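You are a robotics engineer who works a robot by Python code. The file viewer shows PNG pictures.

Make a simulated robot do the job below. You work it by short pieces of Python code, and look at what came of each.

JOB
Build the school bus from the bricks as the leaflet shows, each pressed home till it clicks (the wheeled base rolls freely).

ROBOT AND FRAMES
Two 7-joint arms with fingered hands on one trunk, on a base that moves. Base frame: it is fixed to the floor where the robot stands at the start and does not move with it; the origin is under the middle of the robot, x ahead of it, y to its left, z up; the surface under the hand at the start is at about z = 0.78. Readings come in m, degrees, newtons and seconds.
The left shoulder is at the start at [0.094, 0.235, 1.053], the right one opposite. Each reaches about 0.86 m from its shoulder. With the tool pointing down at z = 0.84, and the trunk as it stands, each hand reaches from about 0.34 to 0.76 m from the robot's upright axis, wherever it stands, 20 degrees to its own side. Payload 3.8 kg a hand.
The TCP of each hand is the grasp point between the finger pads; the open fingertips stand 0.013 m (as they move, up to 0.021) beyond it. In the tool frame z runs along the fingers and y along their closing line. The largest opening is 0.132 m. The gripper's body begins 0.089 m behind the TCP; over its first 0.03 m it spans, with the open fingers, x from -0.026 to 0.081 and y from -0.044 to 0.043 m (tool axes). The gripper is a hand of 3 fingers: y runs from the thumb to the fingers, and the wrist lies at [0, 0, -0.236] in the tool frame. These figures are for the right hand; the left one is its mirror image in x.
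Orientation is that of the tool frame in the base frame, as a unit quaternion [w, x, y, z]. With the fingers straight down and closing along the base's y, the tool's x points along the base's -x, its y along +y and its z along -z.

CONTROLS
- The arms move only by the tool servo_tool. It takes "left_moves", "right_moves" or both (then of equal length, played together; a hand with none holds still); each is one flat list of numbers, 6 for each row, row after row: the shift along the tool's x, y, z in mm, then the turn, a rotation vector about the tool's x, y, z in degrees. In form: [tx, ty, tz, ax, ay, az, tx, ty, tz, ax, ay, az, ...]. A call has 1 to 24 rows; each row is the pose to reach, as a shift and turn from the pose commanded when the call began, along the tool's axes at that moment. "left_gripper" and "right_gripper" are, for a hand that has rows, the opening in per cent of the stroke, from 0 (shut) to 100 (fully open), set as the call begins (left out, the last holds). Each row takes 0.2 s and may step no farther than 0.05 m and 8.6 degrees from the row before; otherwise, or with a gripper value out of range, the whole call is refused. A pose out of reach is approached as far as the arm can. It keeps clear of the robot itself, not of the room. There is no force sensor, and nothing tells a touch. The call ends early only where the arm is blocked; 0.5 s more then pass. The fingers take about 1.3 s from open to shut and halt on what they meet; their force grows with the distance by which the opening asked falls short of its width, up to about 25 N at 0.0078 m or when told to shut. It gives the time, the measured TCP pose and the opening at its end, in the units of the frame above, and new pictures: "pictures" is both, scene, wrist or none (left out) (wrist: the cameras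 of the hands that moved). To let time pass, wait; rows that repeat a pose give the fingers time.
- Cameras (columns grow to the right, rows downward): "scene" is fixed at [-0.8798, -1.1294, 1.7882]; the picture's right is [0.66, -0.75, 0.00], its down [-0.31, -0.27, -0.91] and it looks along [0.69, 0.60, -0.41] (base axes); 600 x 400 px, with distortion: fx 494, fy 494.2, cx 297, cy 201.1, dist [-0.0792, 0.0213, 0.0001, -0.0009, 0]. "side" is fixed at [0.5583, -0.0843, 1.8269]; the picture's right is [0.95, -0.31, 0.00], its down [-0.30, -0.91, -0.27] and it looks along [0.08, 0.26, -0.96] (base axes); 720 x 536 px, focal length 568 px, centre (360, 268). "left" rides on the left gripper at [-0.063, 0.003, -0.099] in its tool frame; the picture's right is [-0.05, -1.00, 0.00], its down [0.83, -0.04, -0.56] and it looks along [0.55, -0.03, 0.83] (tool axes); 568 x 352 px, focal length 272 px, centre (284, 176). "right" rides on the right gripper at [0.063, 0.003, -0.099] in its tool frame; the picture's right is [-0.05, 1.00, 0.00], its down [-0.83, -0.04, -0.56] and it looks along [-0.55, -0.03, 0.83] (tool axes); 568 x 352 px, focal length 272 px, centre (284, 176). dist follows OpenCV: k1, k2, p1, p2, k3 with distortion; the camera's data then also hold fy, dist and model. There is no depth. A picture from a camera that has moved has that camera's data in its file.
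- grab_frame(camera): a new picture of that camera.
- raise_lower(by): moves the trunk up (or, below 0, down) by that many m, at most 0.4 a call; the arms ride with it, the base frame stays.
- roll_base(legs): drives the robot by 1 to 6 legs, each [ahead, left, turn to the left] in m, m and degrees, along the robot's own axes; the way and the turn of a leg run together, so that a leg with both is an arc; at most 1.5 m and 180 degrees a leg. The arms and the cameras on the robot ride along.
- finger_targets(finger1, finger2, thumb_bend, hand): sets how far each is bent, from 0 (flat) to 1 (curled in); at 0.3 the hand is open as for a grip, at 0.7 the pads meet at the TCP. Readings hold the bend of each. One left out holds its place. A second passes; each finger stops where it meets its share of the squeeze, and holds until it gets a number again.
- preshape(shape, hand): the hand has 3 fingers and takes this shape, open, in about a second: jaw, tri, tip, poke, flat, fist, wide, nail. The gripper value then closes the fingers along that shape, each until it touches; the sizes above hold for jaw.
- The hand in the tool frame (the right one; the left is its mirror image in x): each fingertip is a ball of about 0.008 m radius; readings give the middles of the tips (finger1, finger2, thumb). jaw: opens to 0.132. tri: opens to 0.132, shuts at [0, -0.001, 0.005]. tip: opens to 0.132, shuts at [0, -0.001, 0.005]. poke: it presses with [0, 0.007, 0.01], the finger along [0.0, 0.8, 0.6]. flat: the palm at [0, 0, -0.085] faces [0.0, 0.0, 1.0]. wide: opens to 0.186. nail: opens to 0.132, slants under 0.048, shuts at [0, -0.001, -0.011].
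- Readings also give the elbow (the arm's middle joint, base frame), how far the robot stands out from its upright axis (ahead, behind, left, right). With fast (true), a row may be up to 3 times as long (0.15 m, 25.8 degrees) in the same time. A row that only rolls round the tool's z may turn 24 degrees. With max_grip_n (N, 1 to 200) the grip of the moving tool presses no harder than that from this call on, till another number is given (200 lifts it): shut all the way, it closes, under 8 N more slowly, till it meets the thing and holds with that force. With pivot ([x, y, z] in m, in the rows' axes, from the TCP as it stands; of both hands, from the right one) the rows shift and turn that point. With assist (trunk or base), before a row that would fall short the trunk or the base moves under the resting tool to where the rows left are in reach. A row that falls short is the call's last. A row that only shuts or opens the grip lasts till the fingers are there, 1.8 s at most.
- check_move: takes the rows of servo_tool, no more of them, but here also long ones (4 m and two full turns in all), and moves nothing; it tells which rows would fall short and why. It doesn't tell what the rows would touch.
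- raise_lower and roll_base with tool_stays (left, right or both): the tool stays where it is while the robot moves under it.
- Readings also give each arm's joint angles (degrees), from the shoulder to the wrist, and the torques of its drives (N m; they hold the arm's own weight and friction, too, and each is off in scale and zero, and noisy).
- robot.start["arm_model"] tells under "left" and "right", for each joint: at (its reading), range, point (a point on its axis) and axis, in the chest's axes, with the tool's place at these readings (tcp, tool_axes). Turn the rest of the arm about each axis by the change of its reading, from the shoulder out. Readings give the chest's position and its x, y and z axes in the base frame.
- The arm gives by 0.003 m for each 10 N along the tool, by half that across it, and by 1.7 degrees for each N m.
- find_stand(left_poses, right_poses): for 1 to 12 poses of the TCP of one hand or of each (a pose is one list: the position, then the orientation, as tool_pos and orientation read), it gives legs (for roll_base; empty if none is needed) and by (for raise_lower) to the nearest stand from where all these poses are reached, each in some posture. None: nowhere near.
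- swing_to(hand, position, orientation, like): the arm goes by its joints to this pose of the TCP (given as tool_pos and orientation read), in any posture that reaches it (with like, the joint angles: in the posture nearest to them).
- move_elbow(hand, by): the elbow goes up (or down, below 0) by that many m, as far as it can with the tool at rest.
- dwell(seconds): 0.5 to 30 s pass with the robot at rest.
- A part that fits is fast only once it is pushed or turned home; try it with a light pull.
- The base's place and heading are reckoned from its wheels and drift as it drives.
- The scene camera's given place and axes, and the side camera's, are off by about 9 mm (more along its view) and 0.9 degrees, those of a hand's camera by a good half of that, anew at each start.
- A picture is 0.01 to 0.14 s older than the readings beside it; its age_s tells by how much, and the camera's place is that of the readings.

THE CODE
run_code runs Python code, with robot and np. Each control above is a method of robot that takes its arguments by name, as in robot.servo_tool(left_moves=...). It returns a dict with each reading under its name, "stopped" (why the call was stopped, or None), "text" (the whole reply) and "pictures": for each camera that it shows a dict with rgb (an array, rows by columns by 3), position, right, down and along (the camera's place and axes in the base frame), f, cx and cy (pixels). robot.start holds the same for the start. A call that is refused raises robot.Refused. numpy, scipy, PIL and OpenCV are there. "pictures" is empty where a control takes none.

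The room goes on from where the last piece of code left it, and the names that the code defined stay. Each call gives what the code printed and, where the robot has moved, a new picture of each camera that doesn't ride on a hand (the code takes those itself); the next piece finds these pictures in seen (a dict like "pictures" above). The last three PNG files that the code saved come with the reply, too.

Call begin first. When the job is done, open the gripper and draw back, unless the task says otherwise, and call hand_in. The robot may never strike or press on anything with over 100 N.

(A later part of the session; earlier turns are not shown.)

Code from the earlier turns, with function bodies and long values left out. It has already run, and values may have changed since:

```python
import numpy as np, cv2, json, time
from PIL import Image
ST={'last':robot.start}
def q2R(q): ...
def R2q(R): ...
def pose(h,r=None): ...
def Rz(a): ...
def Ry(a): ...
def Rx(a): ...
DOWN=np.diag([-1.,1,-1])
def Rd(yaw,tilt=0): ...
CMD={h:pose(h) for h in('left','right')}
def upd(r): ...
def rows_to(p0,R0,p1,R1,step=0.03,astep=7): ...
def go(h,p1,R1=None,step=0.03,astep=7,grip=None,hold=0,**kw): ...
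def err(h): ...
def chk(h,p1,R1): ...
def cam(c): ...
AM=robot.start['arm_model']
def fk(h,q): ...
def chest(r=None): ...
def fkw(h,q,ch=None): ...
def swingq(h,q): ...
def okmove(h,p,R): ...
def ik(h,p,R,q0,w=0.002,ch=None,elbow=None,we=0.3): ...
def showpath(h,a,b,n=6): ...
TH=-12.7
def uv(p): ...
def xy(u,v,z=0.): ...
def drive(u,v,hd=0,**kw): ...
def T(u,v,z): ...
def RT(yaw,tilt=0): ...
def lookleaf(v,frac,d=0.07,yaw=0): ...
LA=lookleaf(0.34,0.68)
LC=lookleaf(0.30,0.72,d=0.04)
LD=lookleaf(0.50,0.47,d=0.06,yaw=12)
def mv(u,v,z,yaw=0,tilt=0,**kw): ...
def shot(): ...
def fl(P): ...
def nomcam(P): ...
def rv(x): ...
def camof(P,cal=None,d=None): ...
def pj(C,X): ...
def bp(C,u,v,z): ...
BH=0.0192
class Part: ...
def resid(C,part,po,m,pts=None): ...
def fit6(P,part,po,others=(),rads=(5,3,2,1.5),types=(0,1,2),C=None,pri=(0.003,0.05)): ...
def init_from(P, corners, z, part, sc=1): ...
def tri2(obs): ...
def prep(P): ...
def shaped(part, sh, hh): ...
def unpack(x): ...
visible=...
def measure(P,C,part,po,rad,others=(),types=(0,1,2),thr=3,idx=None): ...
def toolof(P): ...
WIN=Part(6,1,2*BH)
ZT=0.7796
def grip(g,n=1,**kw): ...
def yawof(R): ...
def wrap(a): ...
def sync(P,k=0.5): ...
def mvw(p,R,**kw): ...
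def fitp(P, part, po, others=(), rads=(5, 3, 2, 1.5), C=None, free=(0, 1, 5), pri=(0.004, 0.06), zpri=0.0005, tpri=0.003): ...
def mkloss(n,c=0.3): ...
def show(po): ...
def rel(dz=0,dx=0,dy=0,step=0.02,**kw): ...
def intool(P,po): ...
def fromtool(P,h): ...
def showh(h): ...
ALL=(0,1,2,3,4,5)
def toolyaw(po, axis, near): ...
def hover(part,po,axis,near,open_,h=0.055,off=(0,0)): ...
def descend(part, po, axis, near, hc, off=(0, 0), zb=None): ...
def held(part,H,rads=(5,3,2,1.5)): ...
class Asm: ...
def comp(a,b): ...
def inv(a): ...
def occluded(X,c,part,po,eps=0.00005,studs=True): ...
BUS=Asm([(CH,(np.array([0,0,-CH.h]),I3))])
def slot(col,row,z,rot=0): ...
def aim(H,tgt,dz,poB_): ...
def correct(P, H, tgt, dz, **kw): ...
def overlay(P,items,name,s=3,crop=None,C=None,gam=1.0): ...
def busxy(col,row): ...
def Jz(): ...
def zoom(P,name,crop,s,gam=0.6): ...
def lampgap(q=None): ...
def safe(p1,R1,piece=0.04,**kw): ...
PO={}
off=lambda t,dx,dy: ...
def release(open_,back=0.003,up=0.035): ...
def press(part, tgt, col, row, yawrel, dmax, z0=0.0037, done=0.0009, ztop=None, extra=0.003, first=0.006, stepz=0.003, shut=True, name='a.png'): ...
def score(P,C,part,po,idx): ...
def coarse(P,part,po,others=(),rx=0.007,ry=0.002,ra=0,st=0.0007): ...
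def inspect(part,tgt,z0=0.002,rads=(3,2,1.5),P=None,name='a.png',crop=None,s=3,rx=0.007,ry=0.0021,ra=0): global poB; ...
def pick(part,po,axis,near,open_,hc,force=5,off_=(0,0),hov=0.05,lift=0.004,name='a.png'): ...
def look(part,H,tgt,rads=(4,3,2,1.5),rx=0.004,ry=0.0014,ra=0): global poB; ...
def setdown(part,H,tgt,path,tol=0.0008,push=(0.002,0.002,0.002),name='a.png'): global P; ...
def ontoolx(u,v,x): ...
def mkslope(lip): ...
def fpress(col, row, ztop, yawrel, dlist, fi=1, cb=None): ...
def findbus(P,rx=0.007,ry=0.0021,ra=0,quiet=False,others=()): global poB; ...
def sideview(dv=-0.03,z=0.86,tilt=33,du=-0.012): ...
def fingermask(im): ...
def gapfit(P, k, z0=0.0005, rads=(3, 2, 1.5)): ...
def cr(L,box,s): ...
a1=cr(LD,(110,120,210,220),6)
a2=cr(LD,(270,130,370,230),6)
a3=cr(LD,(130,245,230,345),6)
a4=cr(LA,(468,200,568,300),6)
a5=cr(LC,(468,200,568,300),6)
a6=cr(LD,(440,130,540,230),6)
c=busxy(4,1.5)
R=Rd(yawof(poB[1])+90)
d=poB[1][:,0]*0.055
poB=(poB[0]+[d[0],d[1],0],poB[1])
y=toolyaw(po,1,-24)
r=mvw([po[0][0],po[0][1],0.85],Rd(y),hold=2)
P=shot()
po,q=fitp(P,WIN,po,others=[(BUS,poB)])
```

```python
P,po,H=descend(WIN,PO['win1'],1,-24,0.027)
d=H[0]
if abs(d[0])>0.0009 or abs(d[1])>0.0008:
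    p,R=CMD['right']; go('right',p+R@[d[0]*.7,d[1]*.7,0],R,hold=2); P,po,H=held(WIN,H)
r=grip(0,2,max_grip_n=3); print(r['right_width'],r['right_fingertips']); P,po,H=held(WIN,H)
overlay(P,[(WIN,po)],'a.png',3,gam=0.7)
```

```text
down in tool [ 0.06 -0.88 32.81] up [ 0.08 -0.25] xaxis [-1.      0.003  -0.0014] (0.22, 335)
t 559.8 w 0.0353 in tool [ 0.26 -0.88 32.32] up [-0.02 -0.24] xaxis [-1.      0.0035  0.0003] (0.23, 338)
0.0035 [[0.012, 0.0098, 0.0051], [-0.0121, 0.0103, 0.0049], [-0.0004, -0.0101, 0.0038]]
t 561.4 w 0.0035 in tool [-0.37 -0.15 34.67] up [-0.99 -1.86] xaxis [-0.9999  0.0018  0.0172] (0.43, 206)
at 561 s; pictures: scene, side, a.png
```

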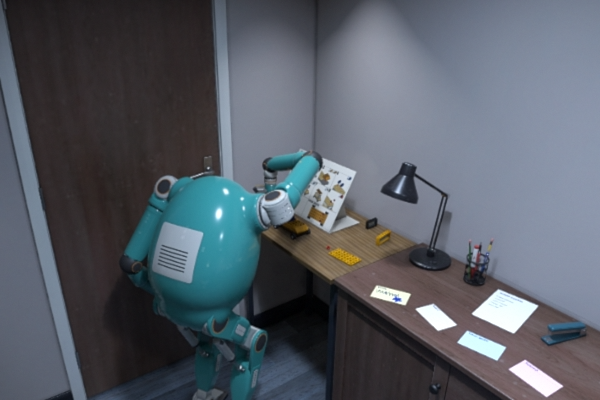

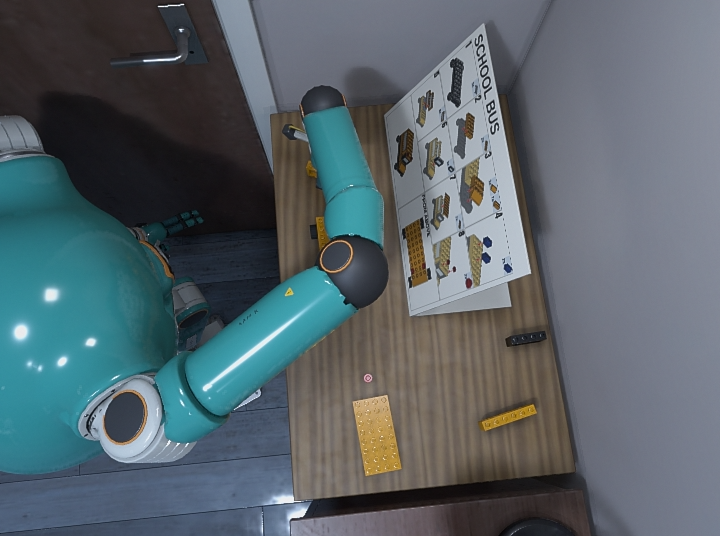

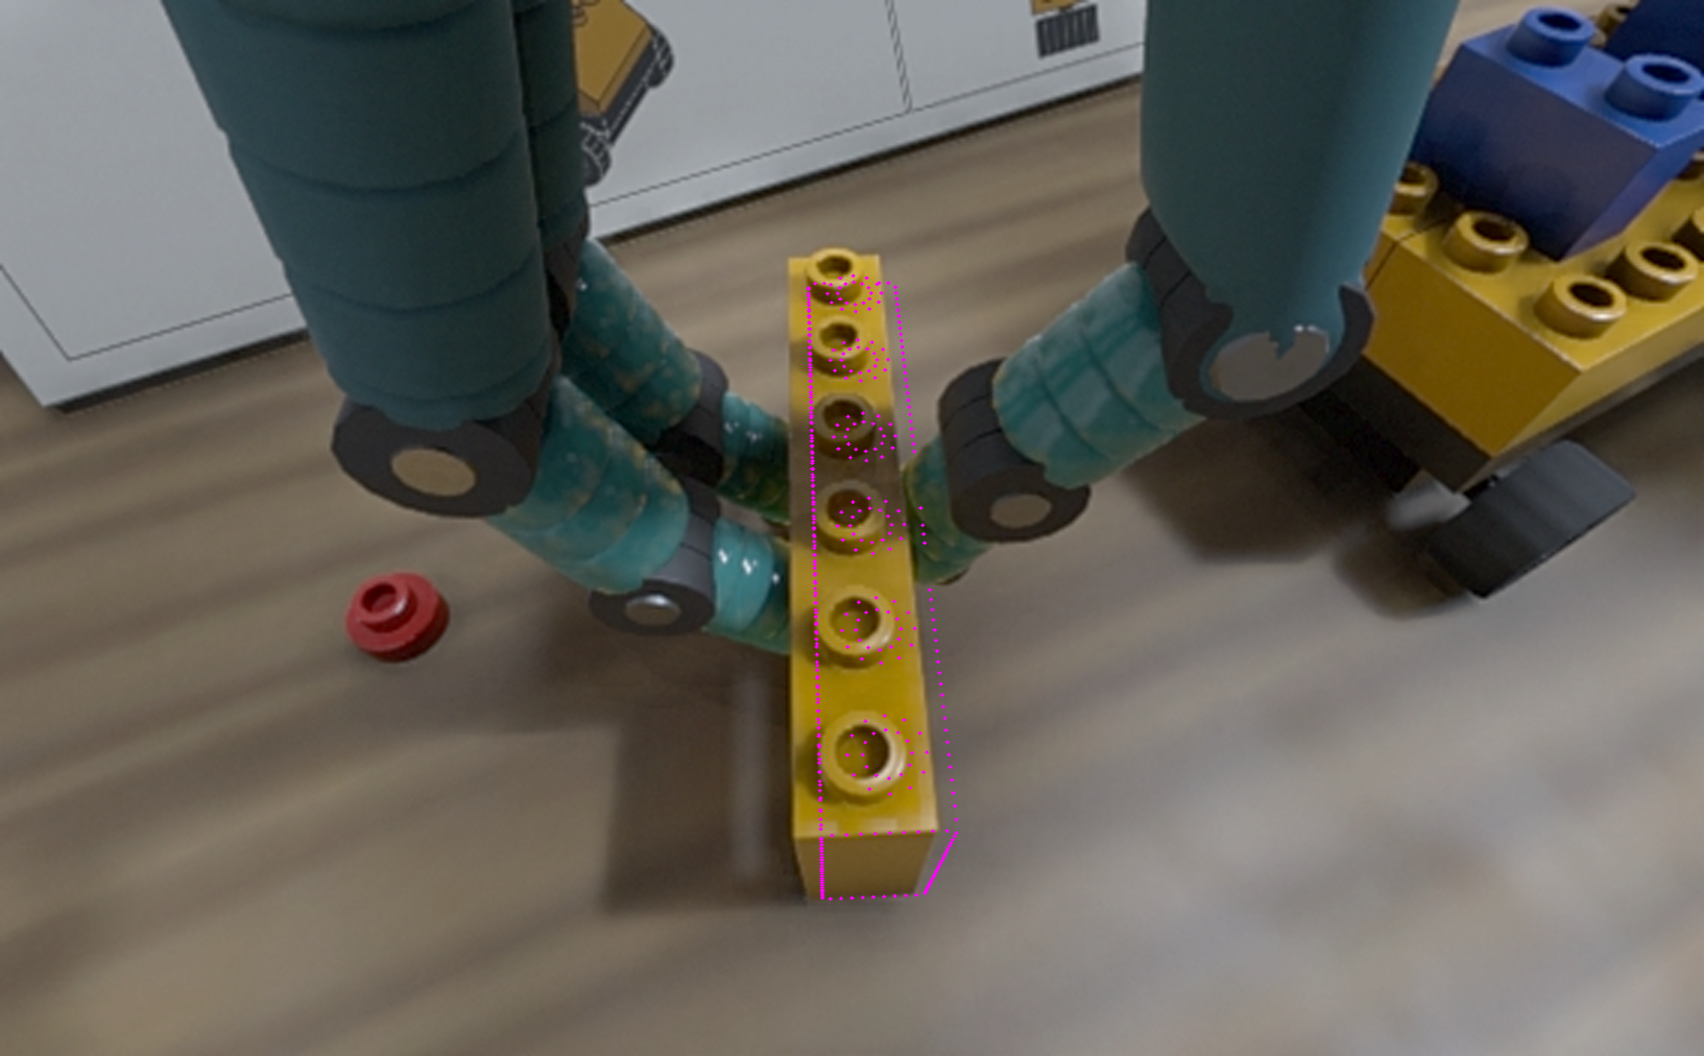

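```python
def multifit(P,part,po,others=(),n=14,sp=(0.001,0.002,0.0015),sr=(3,1.5,1),rads=(6,4,3,2,1.5),seed=0):
    rg=np.random.default_rng(seed); C=camof(P); prep(P); best=None
    for k in range(n):
        cen=po[0]+po[1]@[0,0,part.h*0.8]; Rr=po[1]@rv(np.radians(rg.normal(size=3)*sr*(k>0)))
        c0=(cen+po[1]@(rg.normal(size=3)*sp*(k>0))-Rr@[0,0,part.h*0.8],Rr)
        try: p,q=fitp(P,part,c0,others=others,free=ALL,rads=rads)
        except Exception as e: continue
        s=score(P,C,part,p,visible(P,C,part,p,others))
        if best is None or s>best[0]: best=(s,p,q)
    return best[1],best[2]+(round(best[0],1),)
po,q=multifit(P,WIN,po); H=intool(P,po); print(show(po),showh(H),q)
overlay(P,[(WIN,po)],'a.png',4,(180,60,400,320),gam=0.7)
```

```text
uvz [556.1 506.5 783.9] yaw -23.92 tilt [-0.07 -0.83] in tool [ 0.35  2.07 28.52] up [-0.19 -0.67] xaxis [-1.      0.0044  0.0032] (0.21, 328, np.float64(39.7))
at 561 s; pictures: a.png
```

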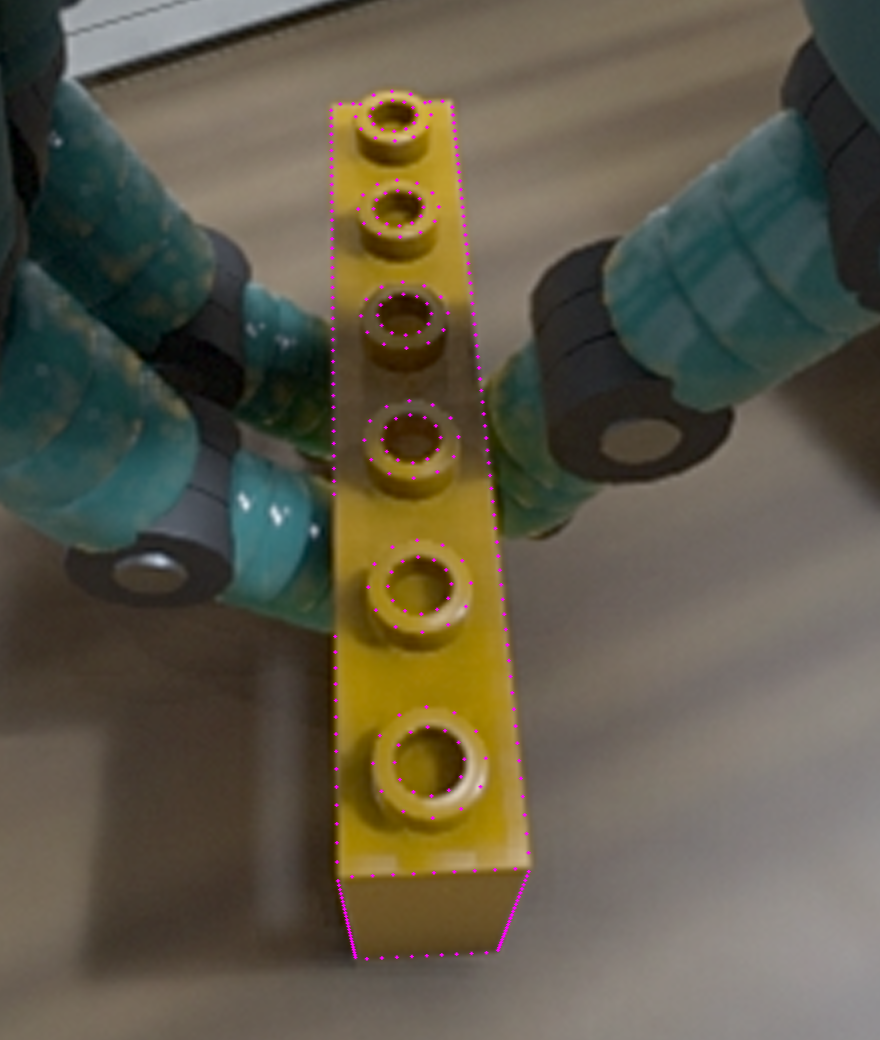

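```python
def held2(part,H,n=6,**kw):
    P=shot(); po,q=multifit(P,part,fromtool(P,H),n=n,**kw); H=intool(P,po)
    print('w',ST['last']['right_width'],showh(H),q,'z %.1f'%((po[0][2]-ZT)*1000),'give %.1f'%((toolof(P)[0][2]-CMD['right'][0][2])*1000),np.array(ST['last']['right_fingertips'])[:,1:].ravel()*1000); return P,po,H
p,R=CMD['right']; go('right',p+R@[0,-0.001,0],R)
for d in (0.004,0.002,0.002,0.002,0.002):
    rel(-d,step=0.002,hold=1); P,po,H=held2(WIN,H)
overlay(P,[(WIN,po)],'a.png',4,(180,60,400,320),gam=0.7)
```

```text
w 0.0028 in tool [ 0.51 -1.68 24.87] up [-0.3   7.09] xaxis [-0.9999 -0.0148  0.0034] (0.29, 409, np.float64(38.8)) z 2.3 give -0.5 [ 9.   5.   9.1  5.3 -7.2  3.3]
w 0.0028 in tool [ 0.4  -1.64 24.77] up [-0.09  7.03] xaxis [-0.9999 -0.0151 -0.0003] (0.3, 409, np.float64(39.2)) z 1.6 give 0.7 [ 9.   5.   9.1  5.3 -7.2  3.3]
w 0.0023 in tool [ 0.35 -1.64 23.07] up [-0.14  6.54] xaxis [-0.9999 -0.0164  0.0006] (0.29, 414, np.float64(38.0)) z 0.6 give -0.0 [ 9.   5.   8.   4.1 -7.2  3.3]
w 0.0019 in tool [ 0.21 -1.16 21.66] up [-0.05  5.24] xaxis [-0.9999 -0.0153 -0.0005] (0.28, 421, np.float64(40.3)) z 0.5 give 0.5 [ 7.8  5.7  8.   4.1 -7.2  3.3]
w 0.0025 in tool [ 0.13 -1.21 19.86] up [-0.07  5.74] xaxis [-0.9999 -0.0144 -0.0003] (0.31, 416, np.float64(40.7)) z 1.0 give 1.1 [ 7.8  5.7  8.   4.1 -7.2  3.3]
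at 566 s; pictures: scene, side, a.png
```

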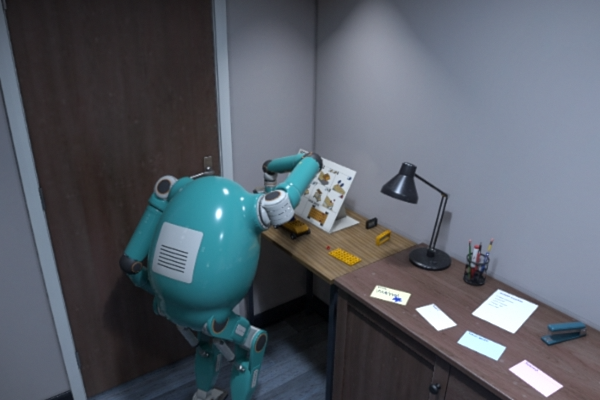

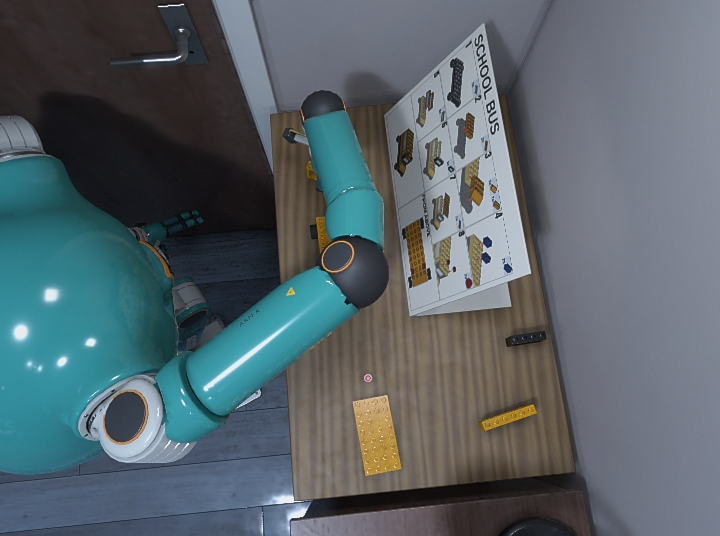

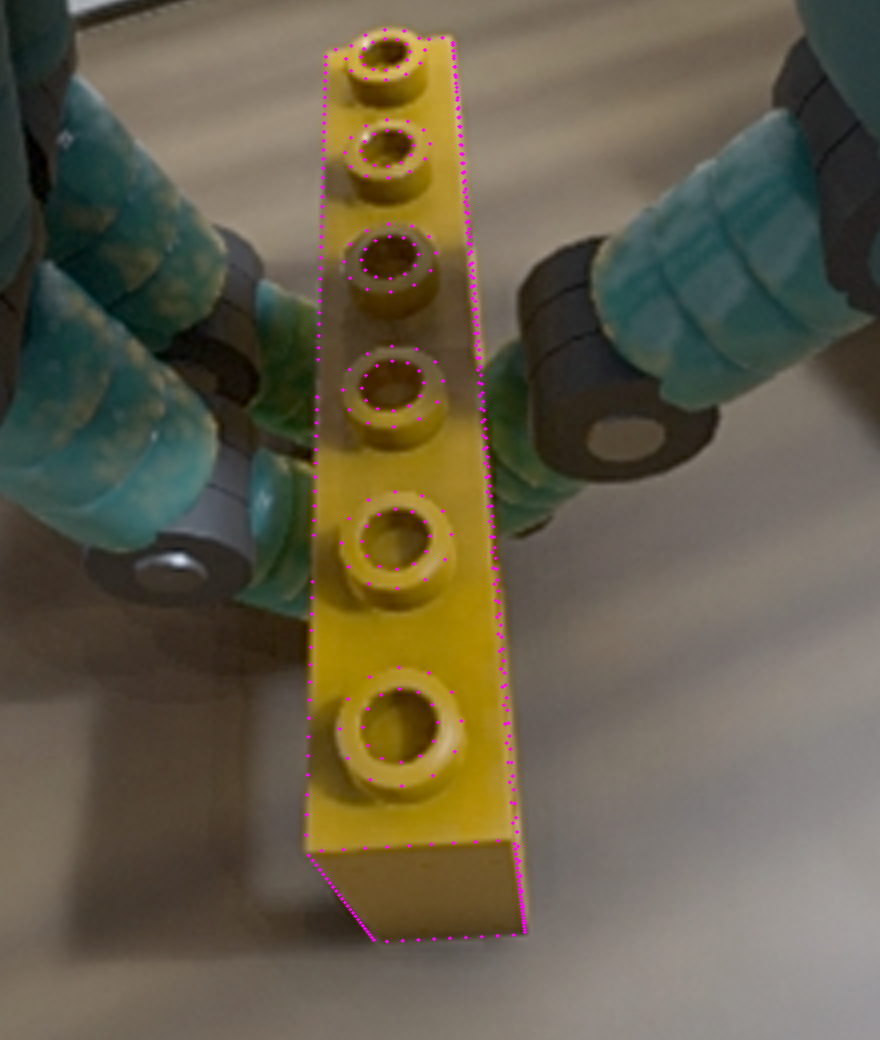

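```python
def px2tool(P,u,v,x):
    C=camof(P); tp,tR=toolof(P); c=tR.T@(C[0]-tp); d=tR.T@(C[1]@np.array([(u-283.5)/C[2],(v-175.5)/C[2],1])); return ((c+d*(x-c[0])/d[0])*1000).round(1)
zoom(P,'b.png',None,3,0.7)
# lean the tool about the pinch so that the window stands upright
def upright(P,H,k=1.0,piv=(0,0,0.004),dz=0):
    tp,tR=toolof(P); up=(tR@H[1])[:,2]; w=np.cross(up,[0,0,1])*k; p,R=CMD['right']; c=p+R@piv; Rn=rv(w)@R
    return go('right',c-Rn@piv+[0,0,dz],Rn,hold=2,astep=2)
r=grip(0,1,max_grip_n=6)
upright(P,H); P,po,H=held2(WIN,H); print(show(po))
for d in (0.002,0.002,0.002):
    rel(-d,step=0.002,hold=1); P,po,H=held2(WIN,H); print(show(po))
overlay(P,[(WIN,po)],'a.png',3,gam=0.7)
print([ (j['range']) for j in AM['right']['joints']] if 'joints' in AM['right'] else AM['right'])
```

```text
w 0.0012 in tool [ 0.25 -0.94 19.9 ] up [-0.23  5.25] xaxis [-0.9999 -0.0167  0.0024] (0.26, 414, np.float64(40.1)) z -0.3 give -0.1 [ 8.5  4.2  7.2  4.8 -7.2  3.3]
uvz [553.8 503.3 779.3] yaw -25.06 tilt [-0.13 -0.34]
w 0.0012 in tool [ 0.42 -1.02 19.56] up [-0.33  5.4 ] xaxis [-0.9999 -0.0135  0.0045] (0.28, 416, np.float64(39.9)) z 0.1 give 2.0 [ 8.5  4.2  7.2  4.8 -7.2  3.3]
uvz [554.3 503.7 779.7] yaw -24.96 tilt [-0.02 -0.29]
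w 0.0013 in tool [ 0.19 -1.21 19.52] up [-0.33  5.47] xaxis [-0.9999 -0.0155  0.0042] (0.25, 413, np.float64(39.2)) z -0.1 give 3.8 [ 8.5  4.2  7.2  4.8 -7.2  3.3]
uvz [554.4 503.7 779.5] yaw -25.10 tilt [-0.11 -0.24]
w 0.0014 in tool [ 0.17 -0.96 19.49] up [-0.3   5.45] xaxis [-0.9999 -0.0154  0.0038] (0.25, 414, np.float64(40.0)) z 0.0 give 5.8 [ 8.5  4.2  7.2  4.8 -7.2  3.3]
uvz [554.7 503.8 779.6] yaw -25.00 tilt [-0.12 -0.42]
{'at': [136.39, 43.11, -56.44, 88.57, 112.41, -115.17, -5.21], 'range': [[-66.0, 170.0], [-23.0, 147.0], [-147.0, 147.0], [2.0, 144.0], [-164.0, 164.0], [-115.0, 115.0], [-172.0, 172.0]], 'point': [[0.02, -0.1739, 0.0], [0.0341, -0.2325, 0.0336], [0.0941, -0.2543, 0.1063], [0.2297, -0.2783, 0.2875], [0.2354, -0.1999, 0.3488], [0.2084, -0.0176, 0.4324], [0.2352, -0.0175, 0.3844]], 'axis': [[0.0, -0.9553, 0.2955], [0.724, -0.2038, -0.659], [0.6204, -0.2252, 0.7513], [-0.77, -0.3568, 0.5289], [-0.1334, 0.9007, 0.4134], [0.8704, -0.093, 0.4836], [0.4858, 0.001, -0.8741]], 'slides': [False, False, False, False, False, False, False], 'tcp': [0.3232, -0.0174, 0.2258], 'tool_axes': [[-0.8741, 0.0022, -0.4857], [0.0014, 1.0, 0.002], [0.4858, 0.001, -0.8741]]}
at 570 s; pictures: scene, side, b.png, a.png
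```

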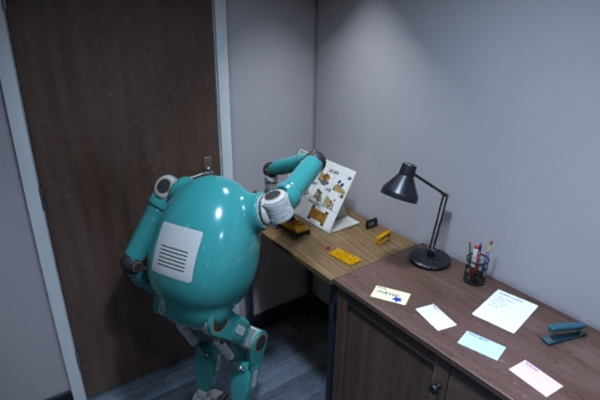

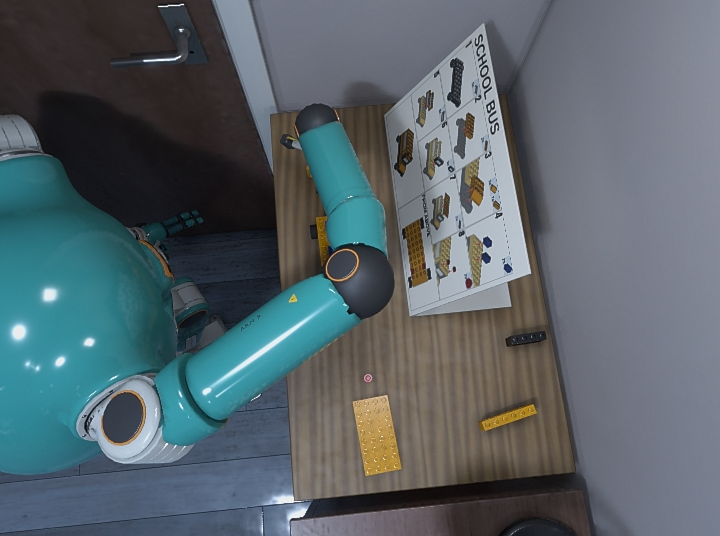

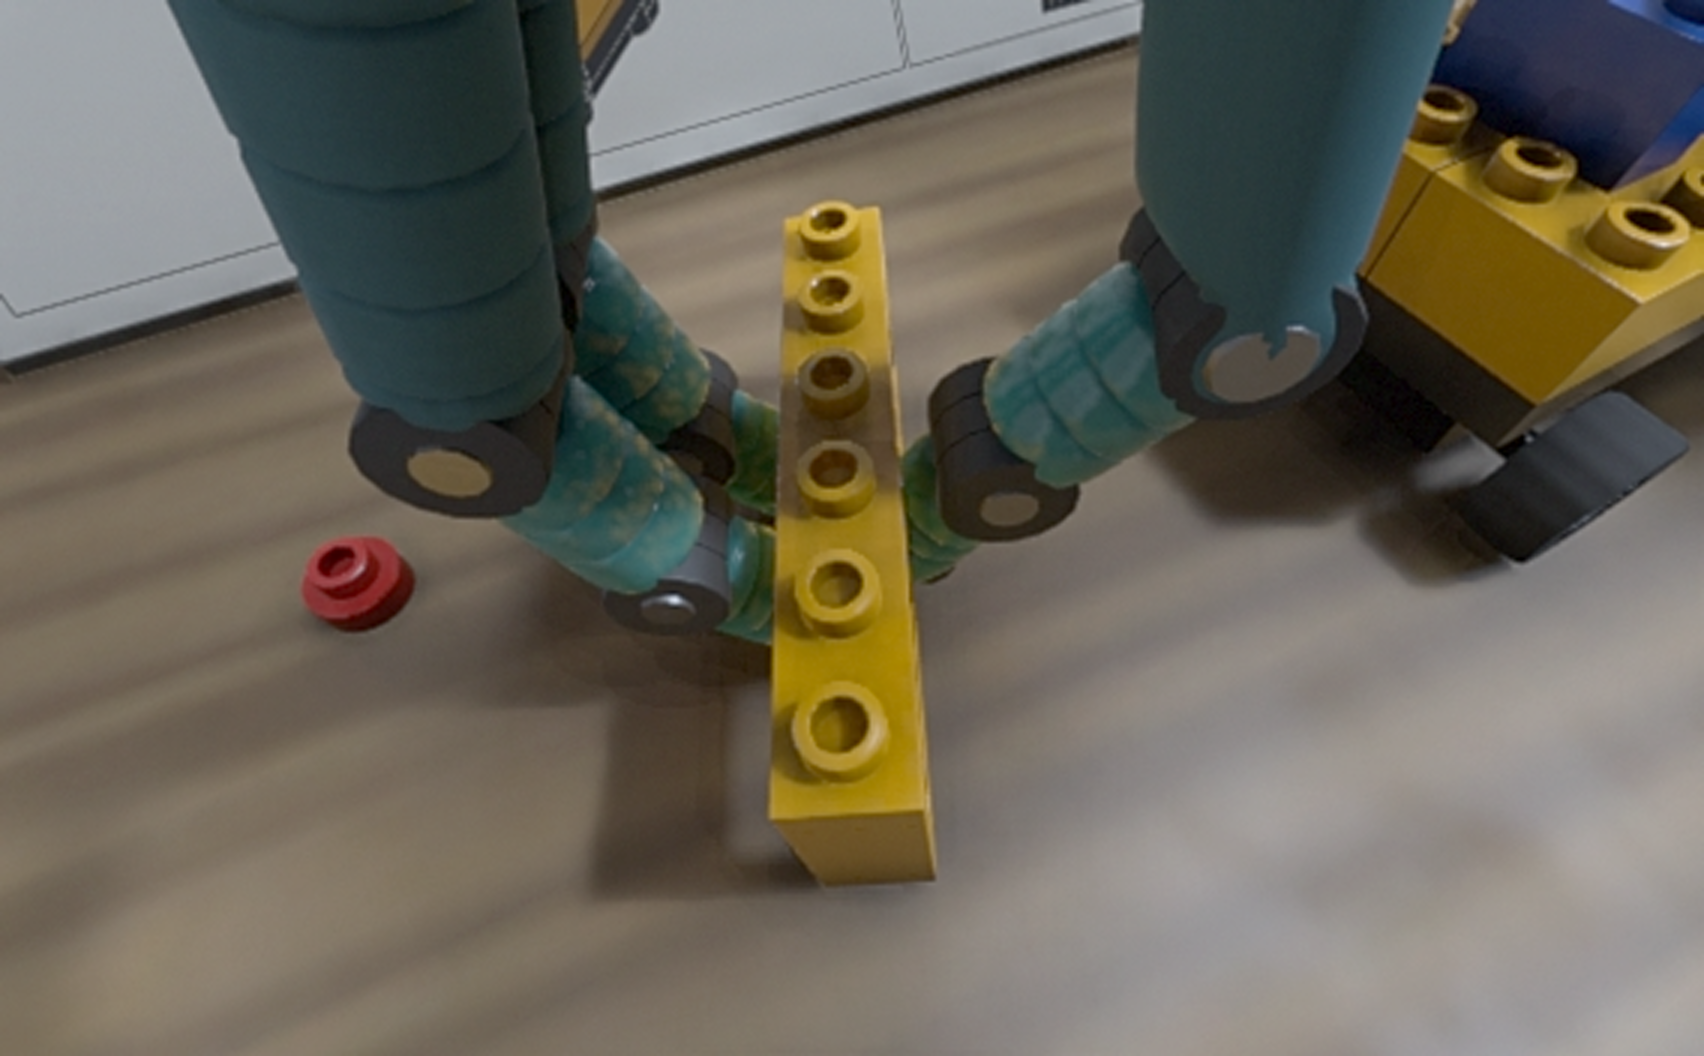

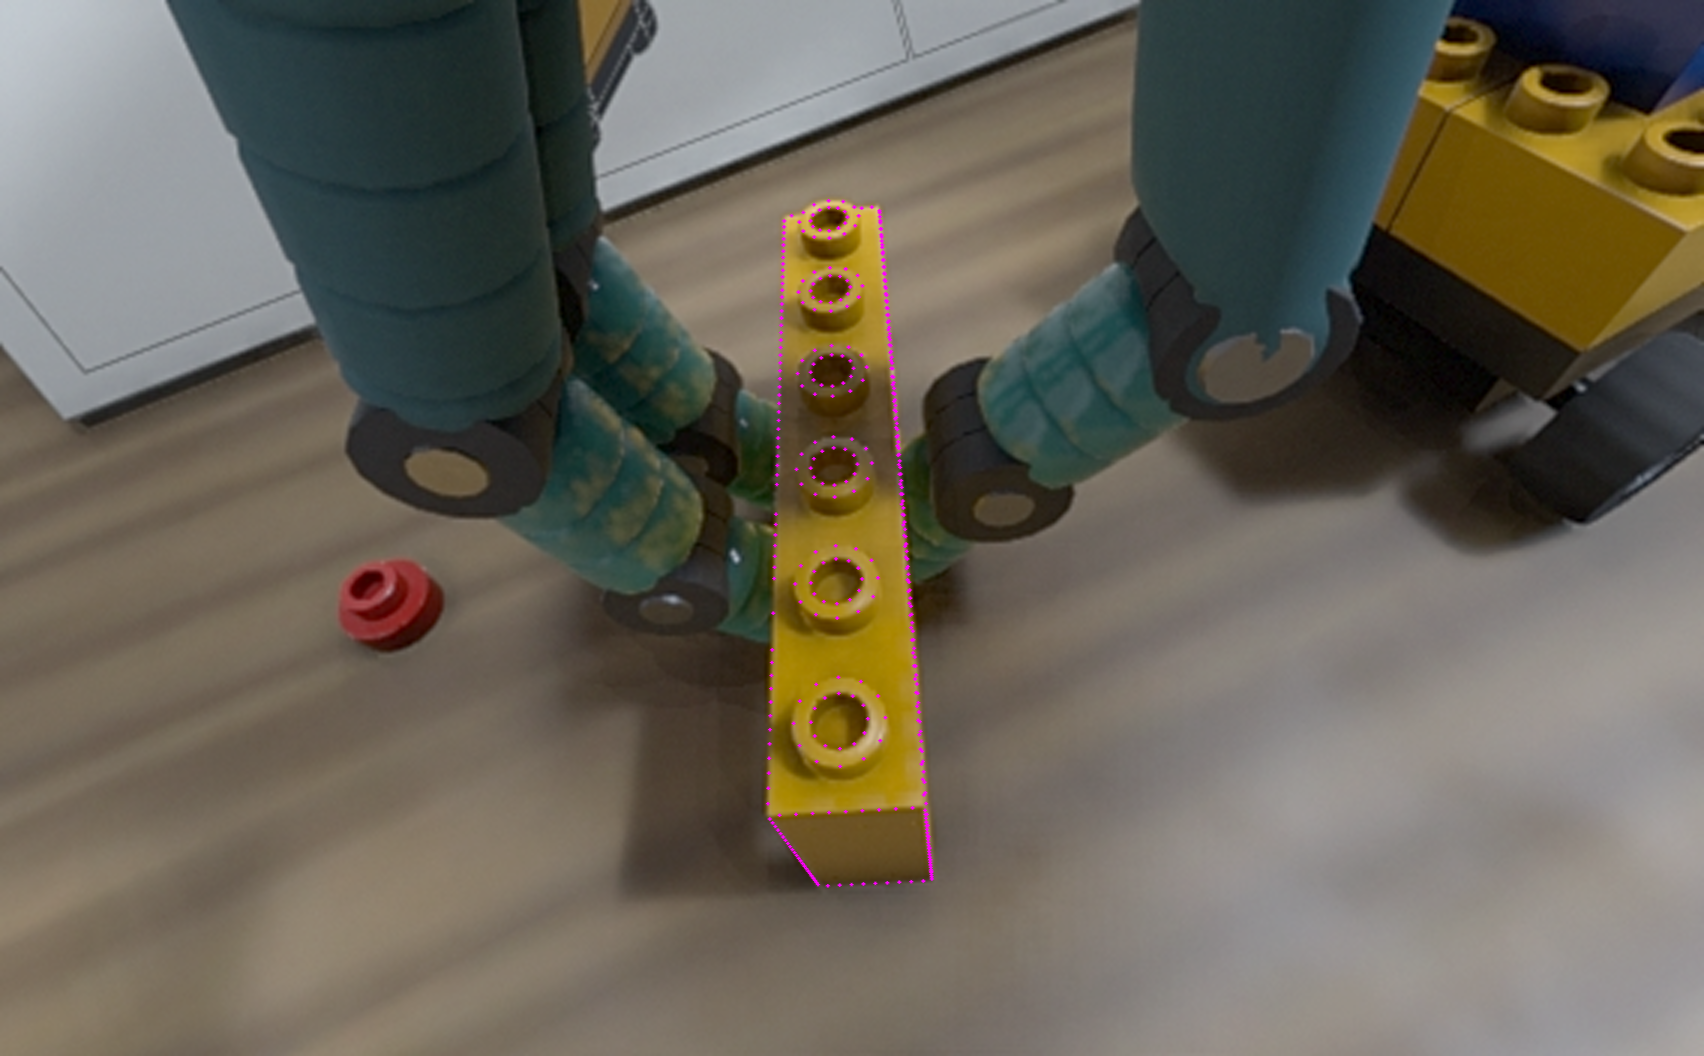

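```python
for nm,(a,b_),xs in (('th1',(1000,510),(0.008,0.010)),('th2',(1257,368),(0.009,0.012)),('f1',(665,607),(0.020,0.022)),('f2',(446,471),(0.021,0.024)),('th1 edge',(1073,497),(0.009,)),('th2 edge',(1358,322),(0.011,)),('f1 edge',(603,603),(0.021,)),('f2 edge',(346,445),(0.022,))):
    print(nm,[px2tool(P,a/3-0.33,b_/3-0.33,x) for x in xs])
rel(0.006,step=0.003); rel(0.008,step=0.004,hold=2); P,po,H=held2(WIN,H); print(show(po))
rel(0.07,step=0.015,hold=2); P,po,H=held2(WIN,H); print(show(po))
for row in (0,3):
  for rot in (0,180):
    p,R=aim(H,slot(2.5,row,BH,rot),0.03,poB); print(row,rot,uv(p),wrap(yawof(R@DOWN.T)-TH),uv(R[:,1]))
```

```text
th1 [array([  8. , -18.7, -12. ]), array([ 10. , -17.9, -15. ])]
th2 [array([  9. , -41.9, -38.4]), array([ 12. , -39.7, -41.6])]
f1 [array([ 20. ,  24.9, -11.1]), array([ 22. ,  24. , -14.8])]
f2 [array([ 21. ,  39.2, -41.3]), array([ 24. ,  36.9, -45.1])]
th1 edge [array([  9. , -27.4, -15.8])]
th2 edge [array([ 11. , -47.8, -46.4])]
f1 edge [array([ 21. ,  31.6, -14.6])]
f2 edge [array([ 22. ,  45.3, -46.7])]
w 0.0013 in tool [ 0.26 -0.72 20.05] up [-0.4   5.22] xaxis [-0.9998 -0.0206  0.0051] (0.27, 414, np.float64(40.1)) z 7.1 give -0.6 [ 8.   5.   7.9  5.5 -6.1  3.4]
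uvz [554.9 504.1 786.7] yaw -25.31 tilt [ 0.09 -0.43]
w 0.0013 in tool [-0.21 -0.67 20.45] up [-0.07  5.27] xaxis [-0.9998 -0.0195 -0.0005] (0.33, 400, np.float64(40.9)) z 78.0 give 0.7 [ 8.   5.   7.9  5.5 -6.1  3.4]
uvz [554.7 503.3 857.6] yaw -25.23 tilt [-0.14 -0.13]
0 0 [0.5283 0.363  0.8813] -87.2299792983535 [0.9946 0.0482 0.092 ]
0 180 [0.5307 0.3626 0.8813] 92.7700207016465 [-0.9946 -0.0482  0.092 ]
3 0 [0.5762 0.3643 0.8813] -87.2299792983535 [0.9946 0.0482 0.092 ]
3 180 [0.5787 0.364  0.8813] 92.7700207016465 [-0.9946 -0.0482  0.092 ]
at 573 s; pictures: scene, side
```

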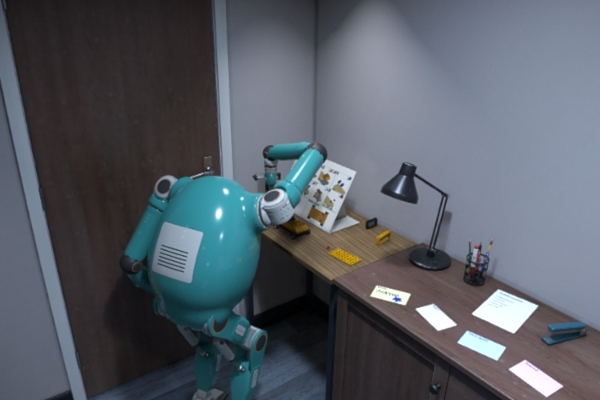

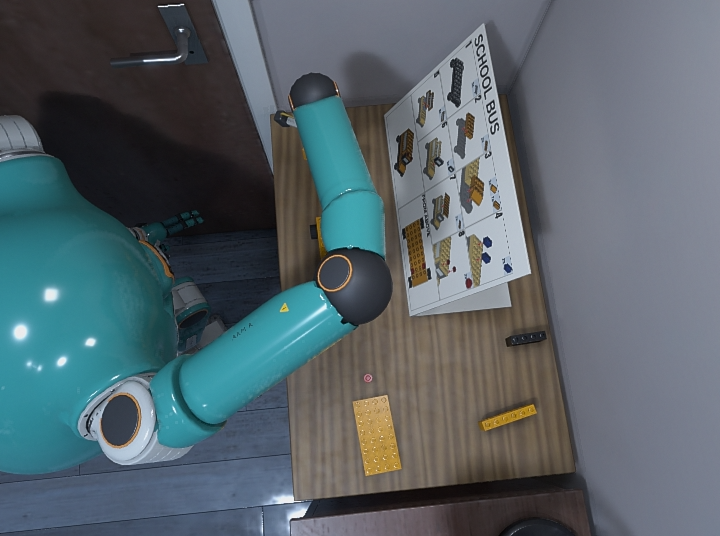

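```python
tgt=slot(2.5,3,BH,0)
rel(0.015)
p,R=aim(H,off(tgt,0,0.002),0.04,poB); print(uv(p)); r=mvw(p,R,step=0.02,astep=5,hold=2); print(r['right_joint angles'])
P,po,H=held2(WIN,H,others=[(BUS,poB)]); sync(P,0.7)
P,po,H,e=look(WIN,H,tgt)
overlay(P,[(WIN,po),(BUS,poB)],'a.png',3,gam=0.7)
```

```text
[0.5782 0.3644 0.8913]
[149.3, 55.6, -111.5, 110.6, 111.6, -67.3, 98.0]
w 0.0013 in tool [ 0.07 -0.56 19.83] up [1.07 4.31] xaxis [-0.9987 -0.0451 -0.022 ] (0.26, 355, np.float64(39.3)) z 91.3 give -0.6 [ 8.   5.   6.8  4.3 -8.4  2.7]
err mm [-1.68  1.92 39.81] rot [ 0.83 -1.14 -1.48] (0.26, 357) (0.32, 840) | bus uvz [553.5 331.8 811.8] yaw -88.33 tilt [ 0.01 -0.03] | hand [ 0.1 -0.6 19.8] dz -0.2
at 577 s; pictures: scene, side, a.png
```

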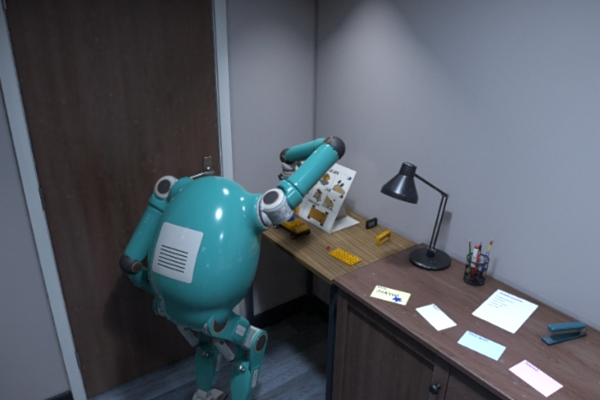

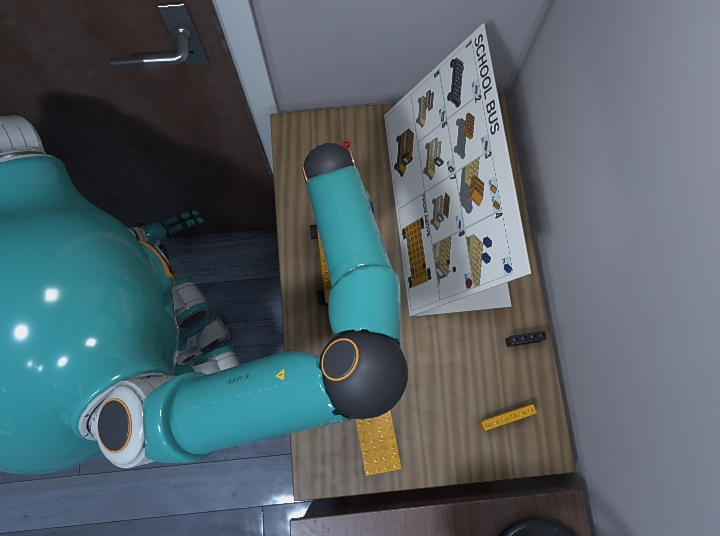

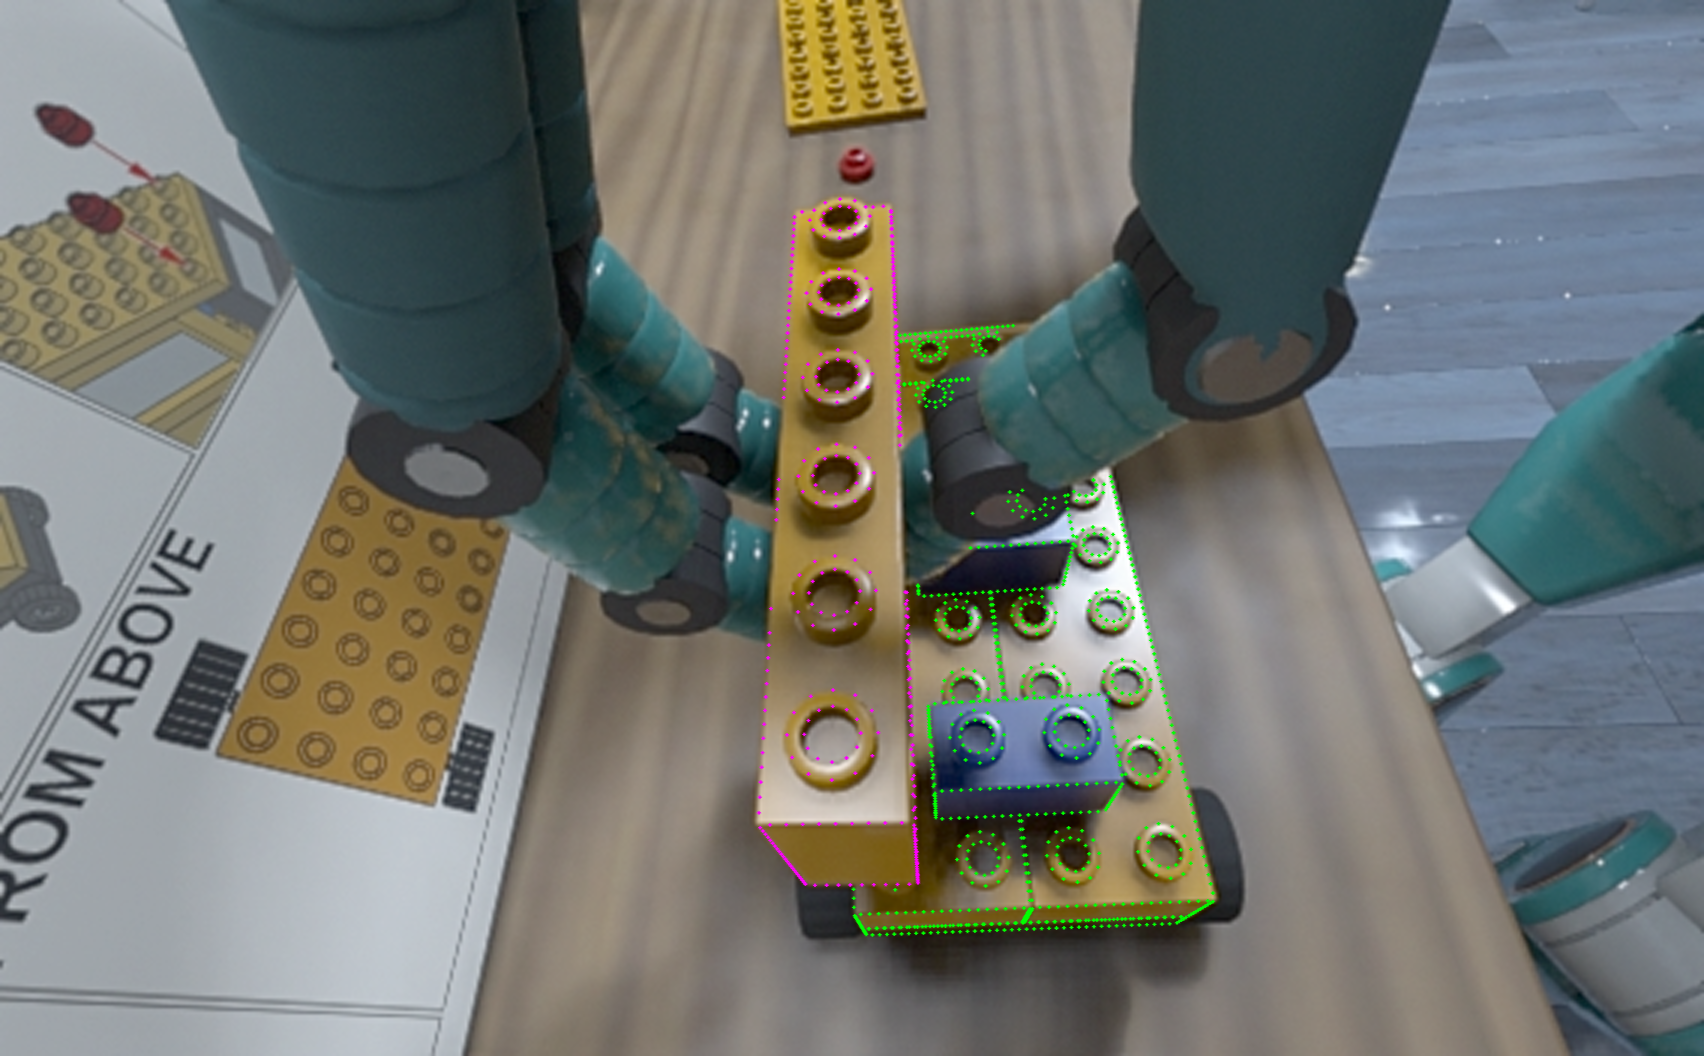

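```python
for dz,dy in ((0.027,0.002),(0.015,0.0015),(0.008,0.0007),(0.0062,0.0003)):
    correct(P,H,off(tgt,0,dy),dz); P,po,H,e=look(WIN,H,tgt)
overlay(P,[(WIN,po),(BUS,poB)],'a.png',3,gam=0.7)
```

```text
err mm [ 0.39  1.44 27.78] rot [-0.05 -0.06 -0.18] (0.27, 360) (0.35, 866) | bus uvz [554.8 331.9 812.1] yaw -88.36 tilt [ 0.   -0.01] | hand [ 0.1 -0.6 19.8] dz 0.8
err mm [-0.17  1.7  14.96] rot [-0.03 -0.17 -0.29] (0.26, 359) (0.33, 874) | bus uvz [553.9 331.2 812. ] yaw -88.29 tilt [ 0.01 -0.05] | hand [-0.  -0.5 19.9] dz 0.8
err mm [-0.09  0.45  8.4 ] rot [0.36 0.13 0.17] (0.25, 360) (0.3, 852) | bus uvz [554.3 331.5 811.9] yaw -88.52 tilt [-0.   -0.05] | hand [-0.  -0.5 19.9] dz 1.2
err mm [0.52 1.14 5.86] rot [-0.01 -0.16  0.21] (0.25, 344) (0.28, 859) | bus uvz [553.4 331.7 811.3] yaw -88.45 tilt [ 0.01 -0.07] | hand [-0.  -0.5 19.9] dz 0.2
at 580 s; pictures: scene, side, a.png
```

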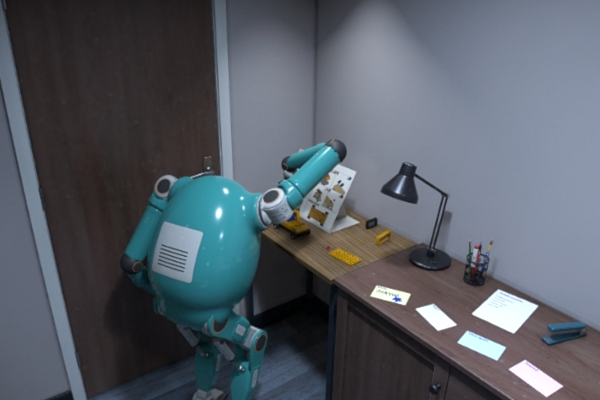

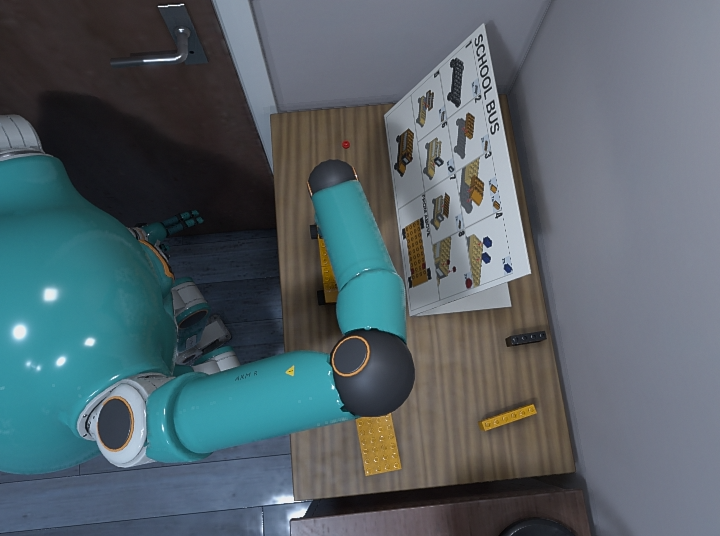

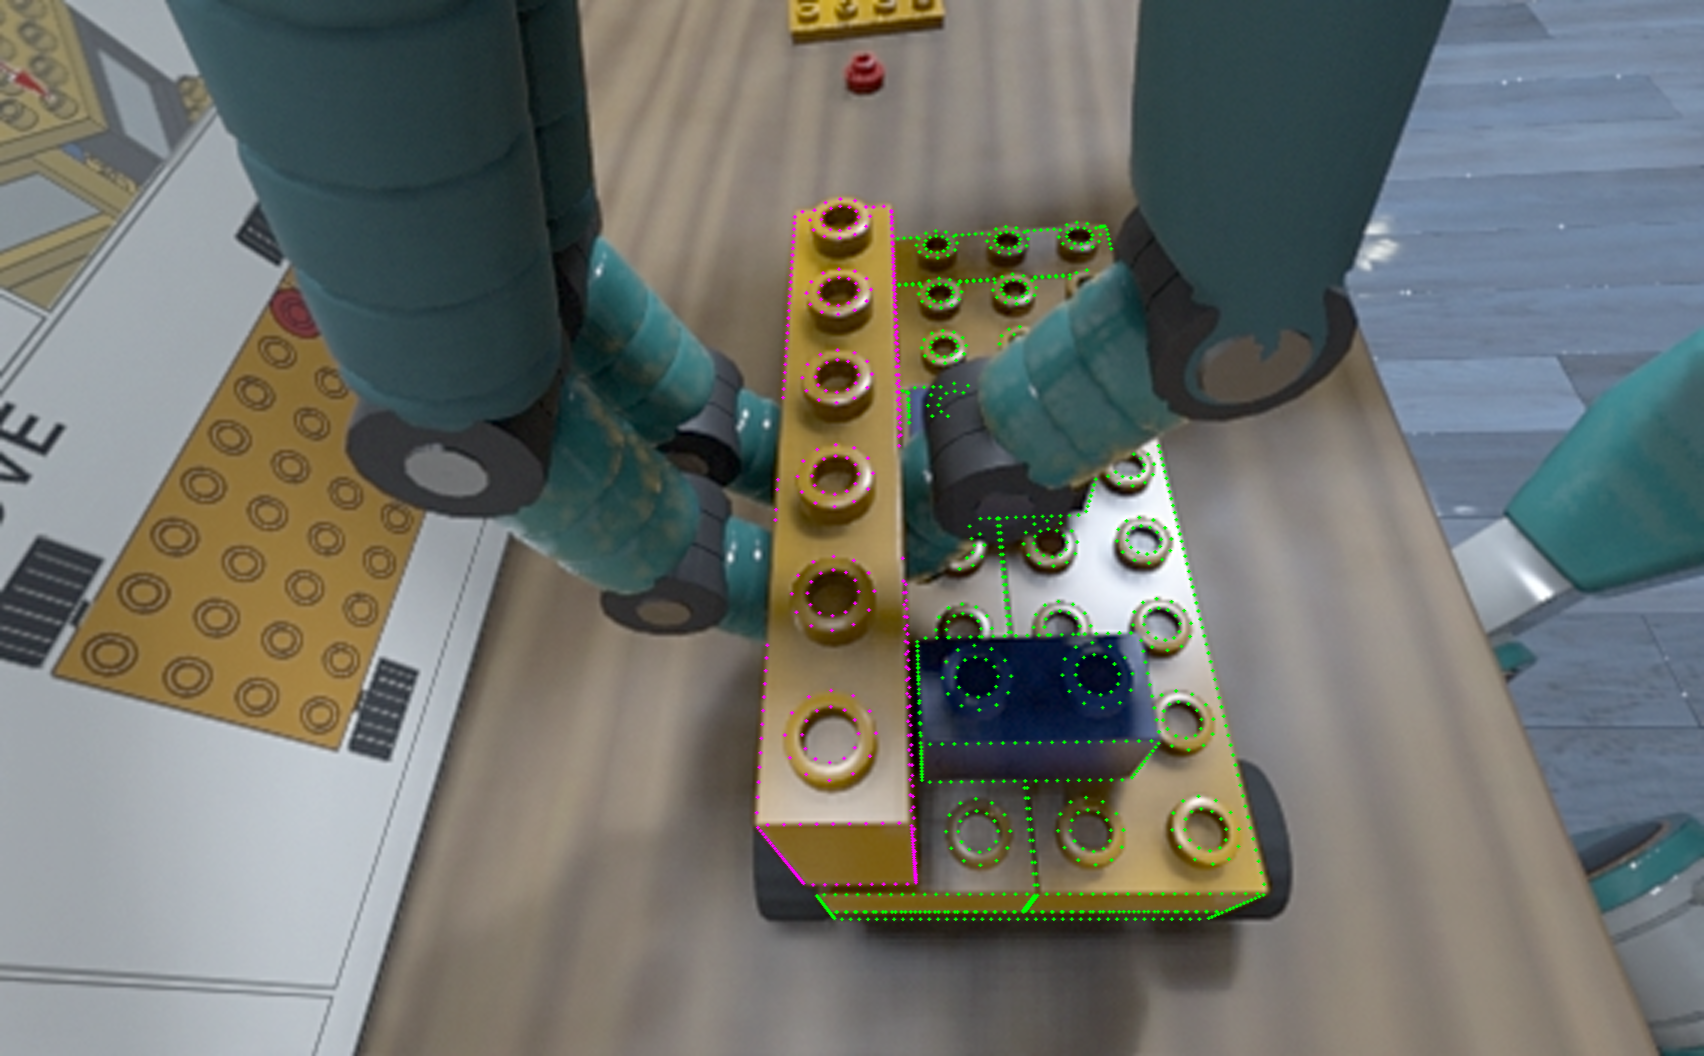

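```python
P,po,H,e=setdown(WIN,H,tgt,[(0.0055,0,0.0001)],tol=0.0006,push=(0.002,0.002,0.002))
```

```text
err mm [-0.81 -0.37  5.79] rot [0.05 0.34 0.28] (0.2, 355) (0.3, 770) | bus uvz [554.3 331.5 811.7] yaw -88.34 tilt [ 0.   -0.06] | hand [ 0.1 -0.6 19.9] dz 0.9
err mm [-0.3   0.37  5.71] rot [-0.39  0.7   1.4 ] (0.21, 302) (0.3, 810) | bus uvz [554.3 330.3 812.1] yaw -88.32 tilt [ 0.01 -0.04] | hand [ 0.2 -0.7 19.9] dz 1.6
err mm [0.09 0.96 4.12] rot [-0.48 -0.1   1.38] (0.23, 359) (0.29, 843) | bus uvz [554.  331.7 811.9] yaw -88.29 tilt [-0.01 -0.04] | hand [-0.2 -0.3 20.1] dz 1.9
err mm [0.05 1.61 3.99] rot [-0.12 -0.15  1.2 ] (0.25, 352) (0.29, 858) | bus uvz [554.1 332.1 811.9] yaw -88.33 tilt [ 0.   -0.05] | hand [-0.2  0.2 19.9] dz 3.7
err mm [0.08 2.17 3.96] rot [ 0.03 -0.21  1.08] (0.3, 347) (0.3, 859) | bus uvz [553.3 331.6 812.6] yaw -88.52 tilt [ 0.   -0.04] | hand [-0.3  0.8 19.7] dz 6.0
at 583 s; pictures: scene, side, a.png
```

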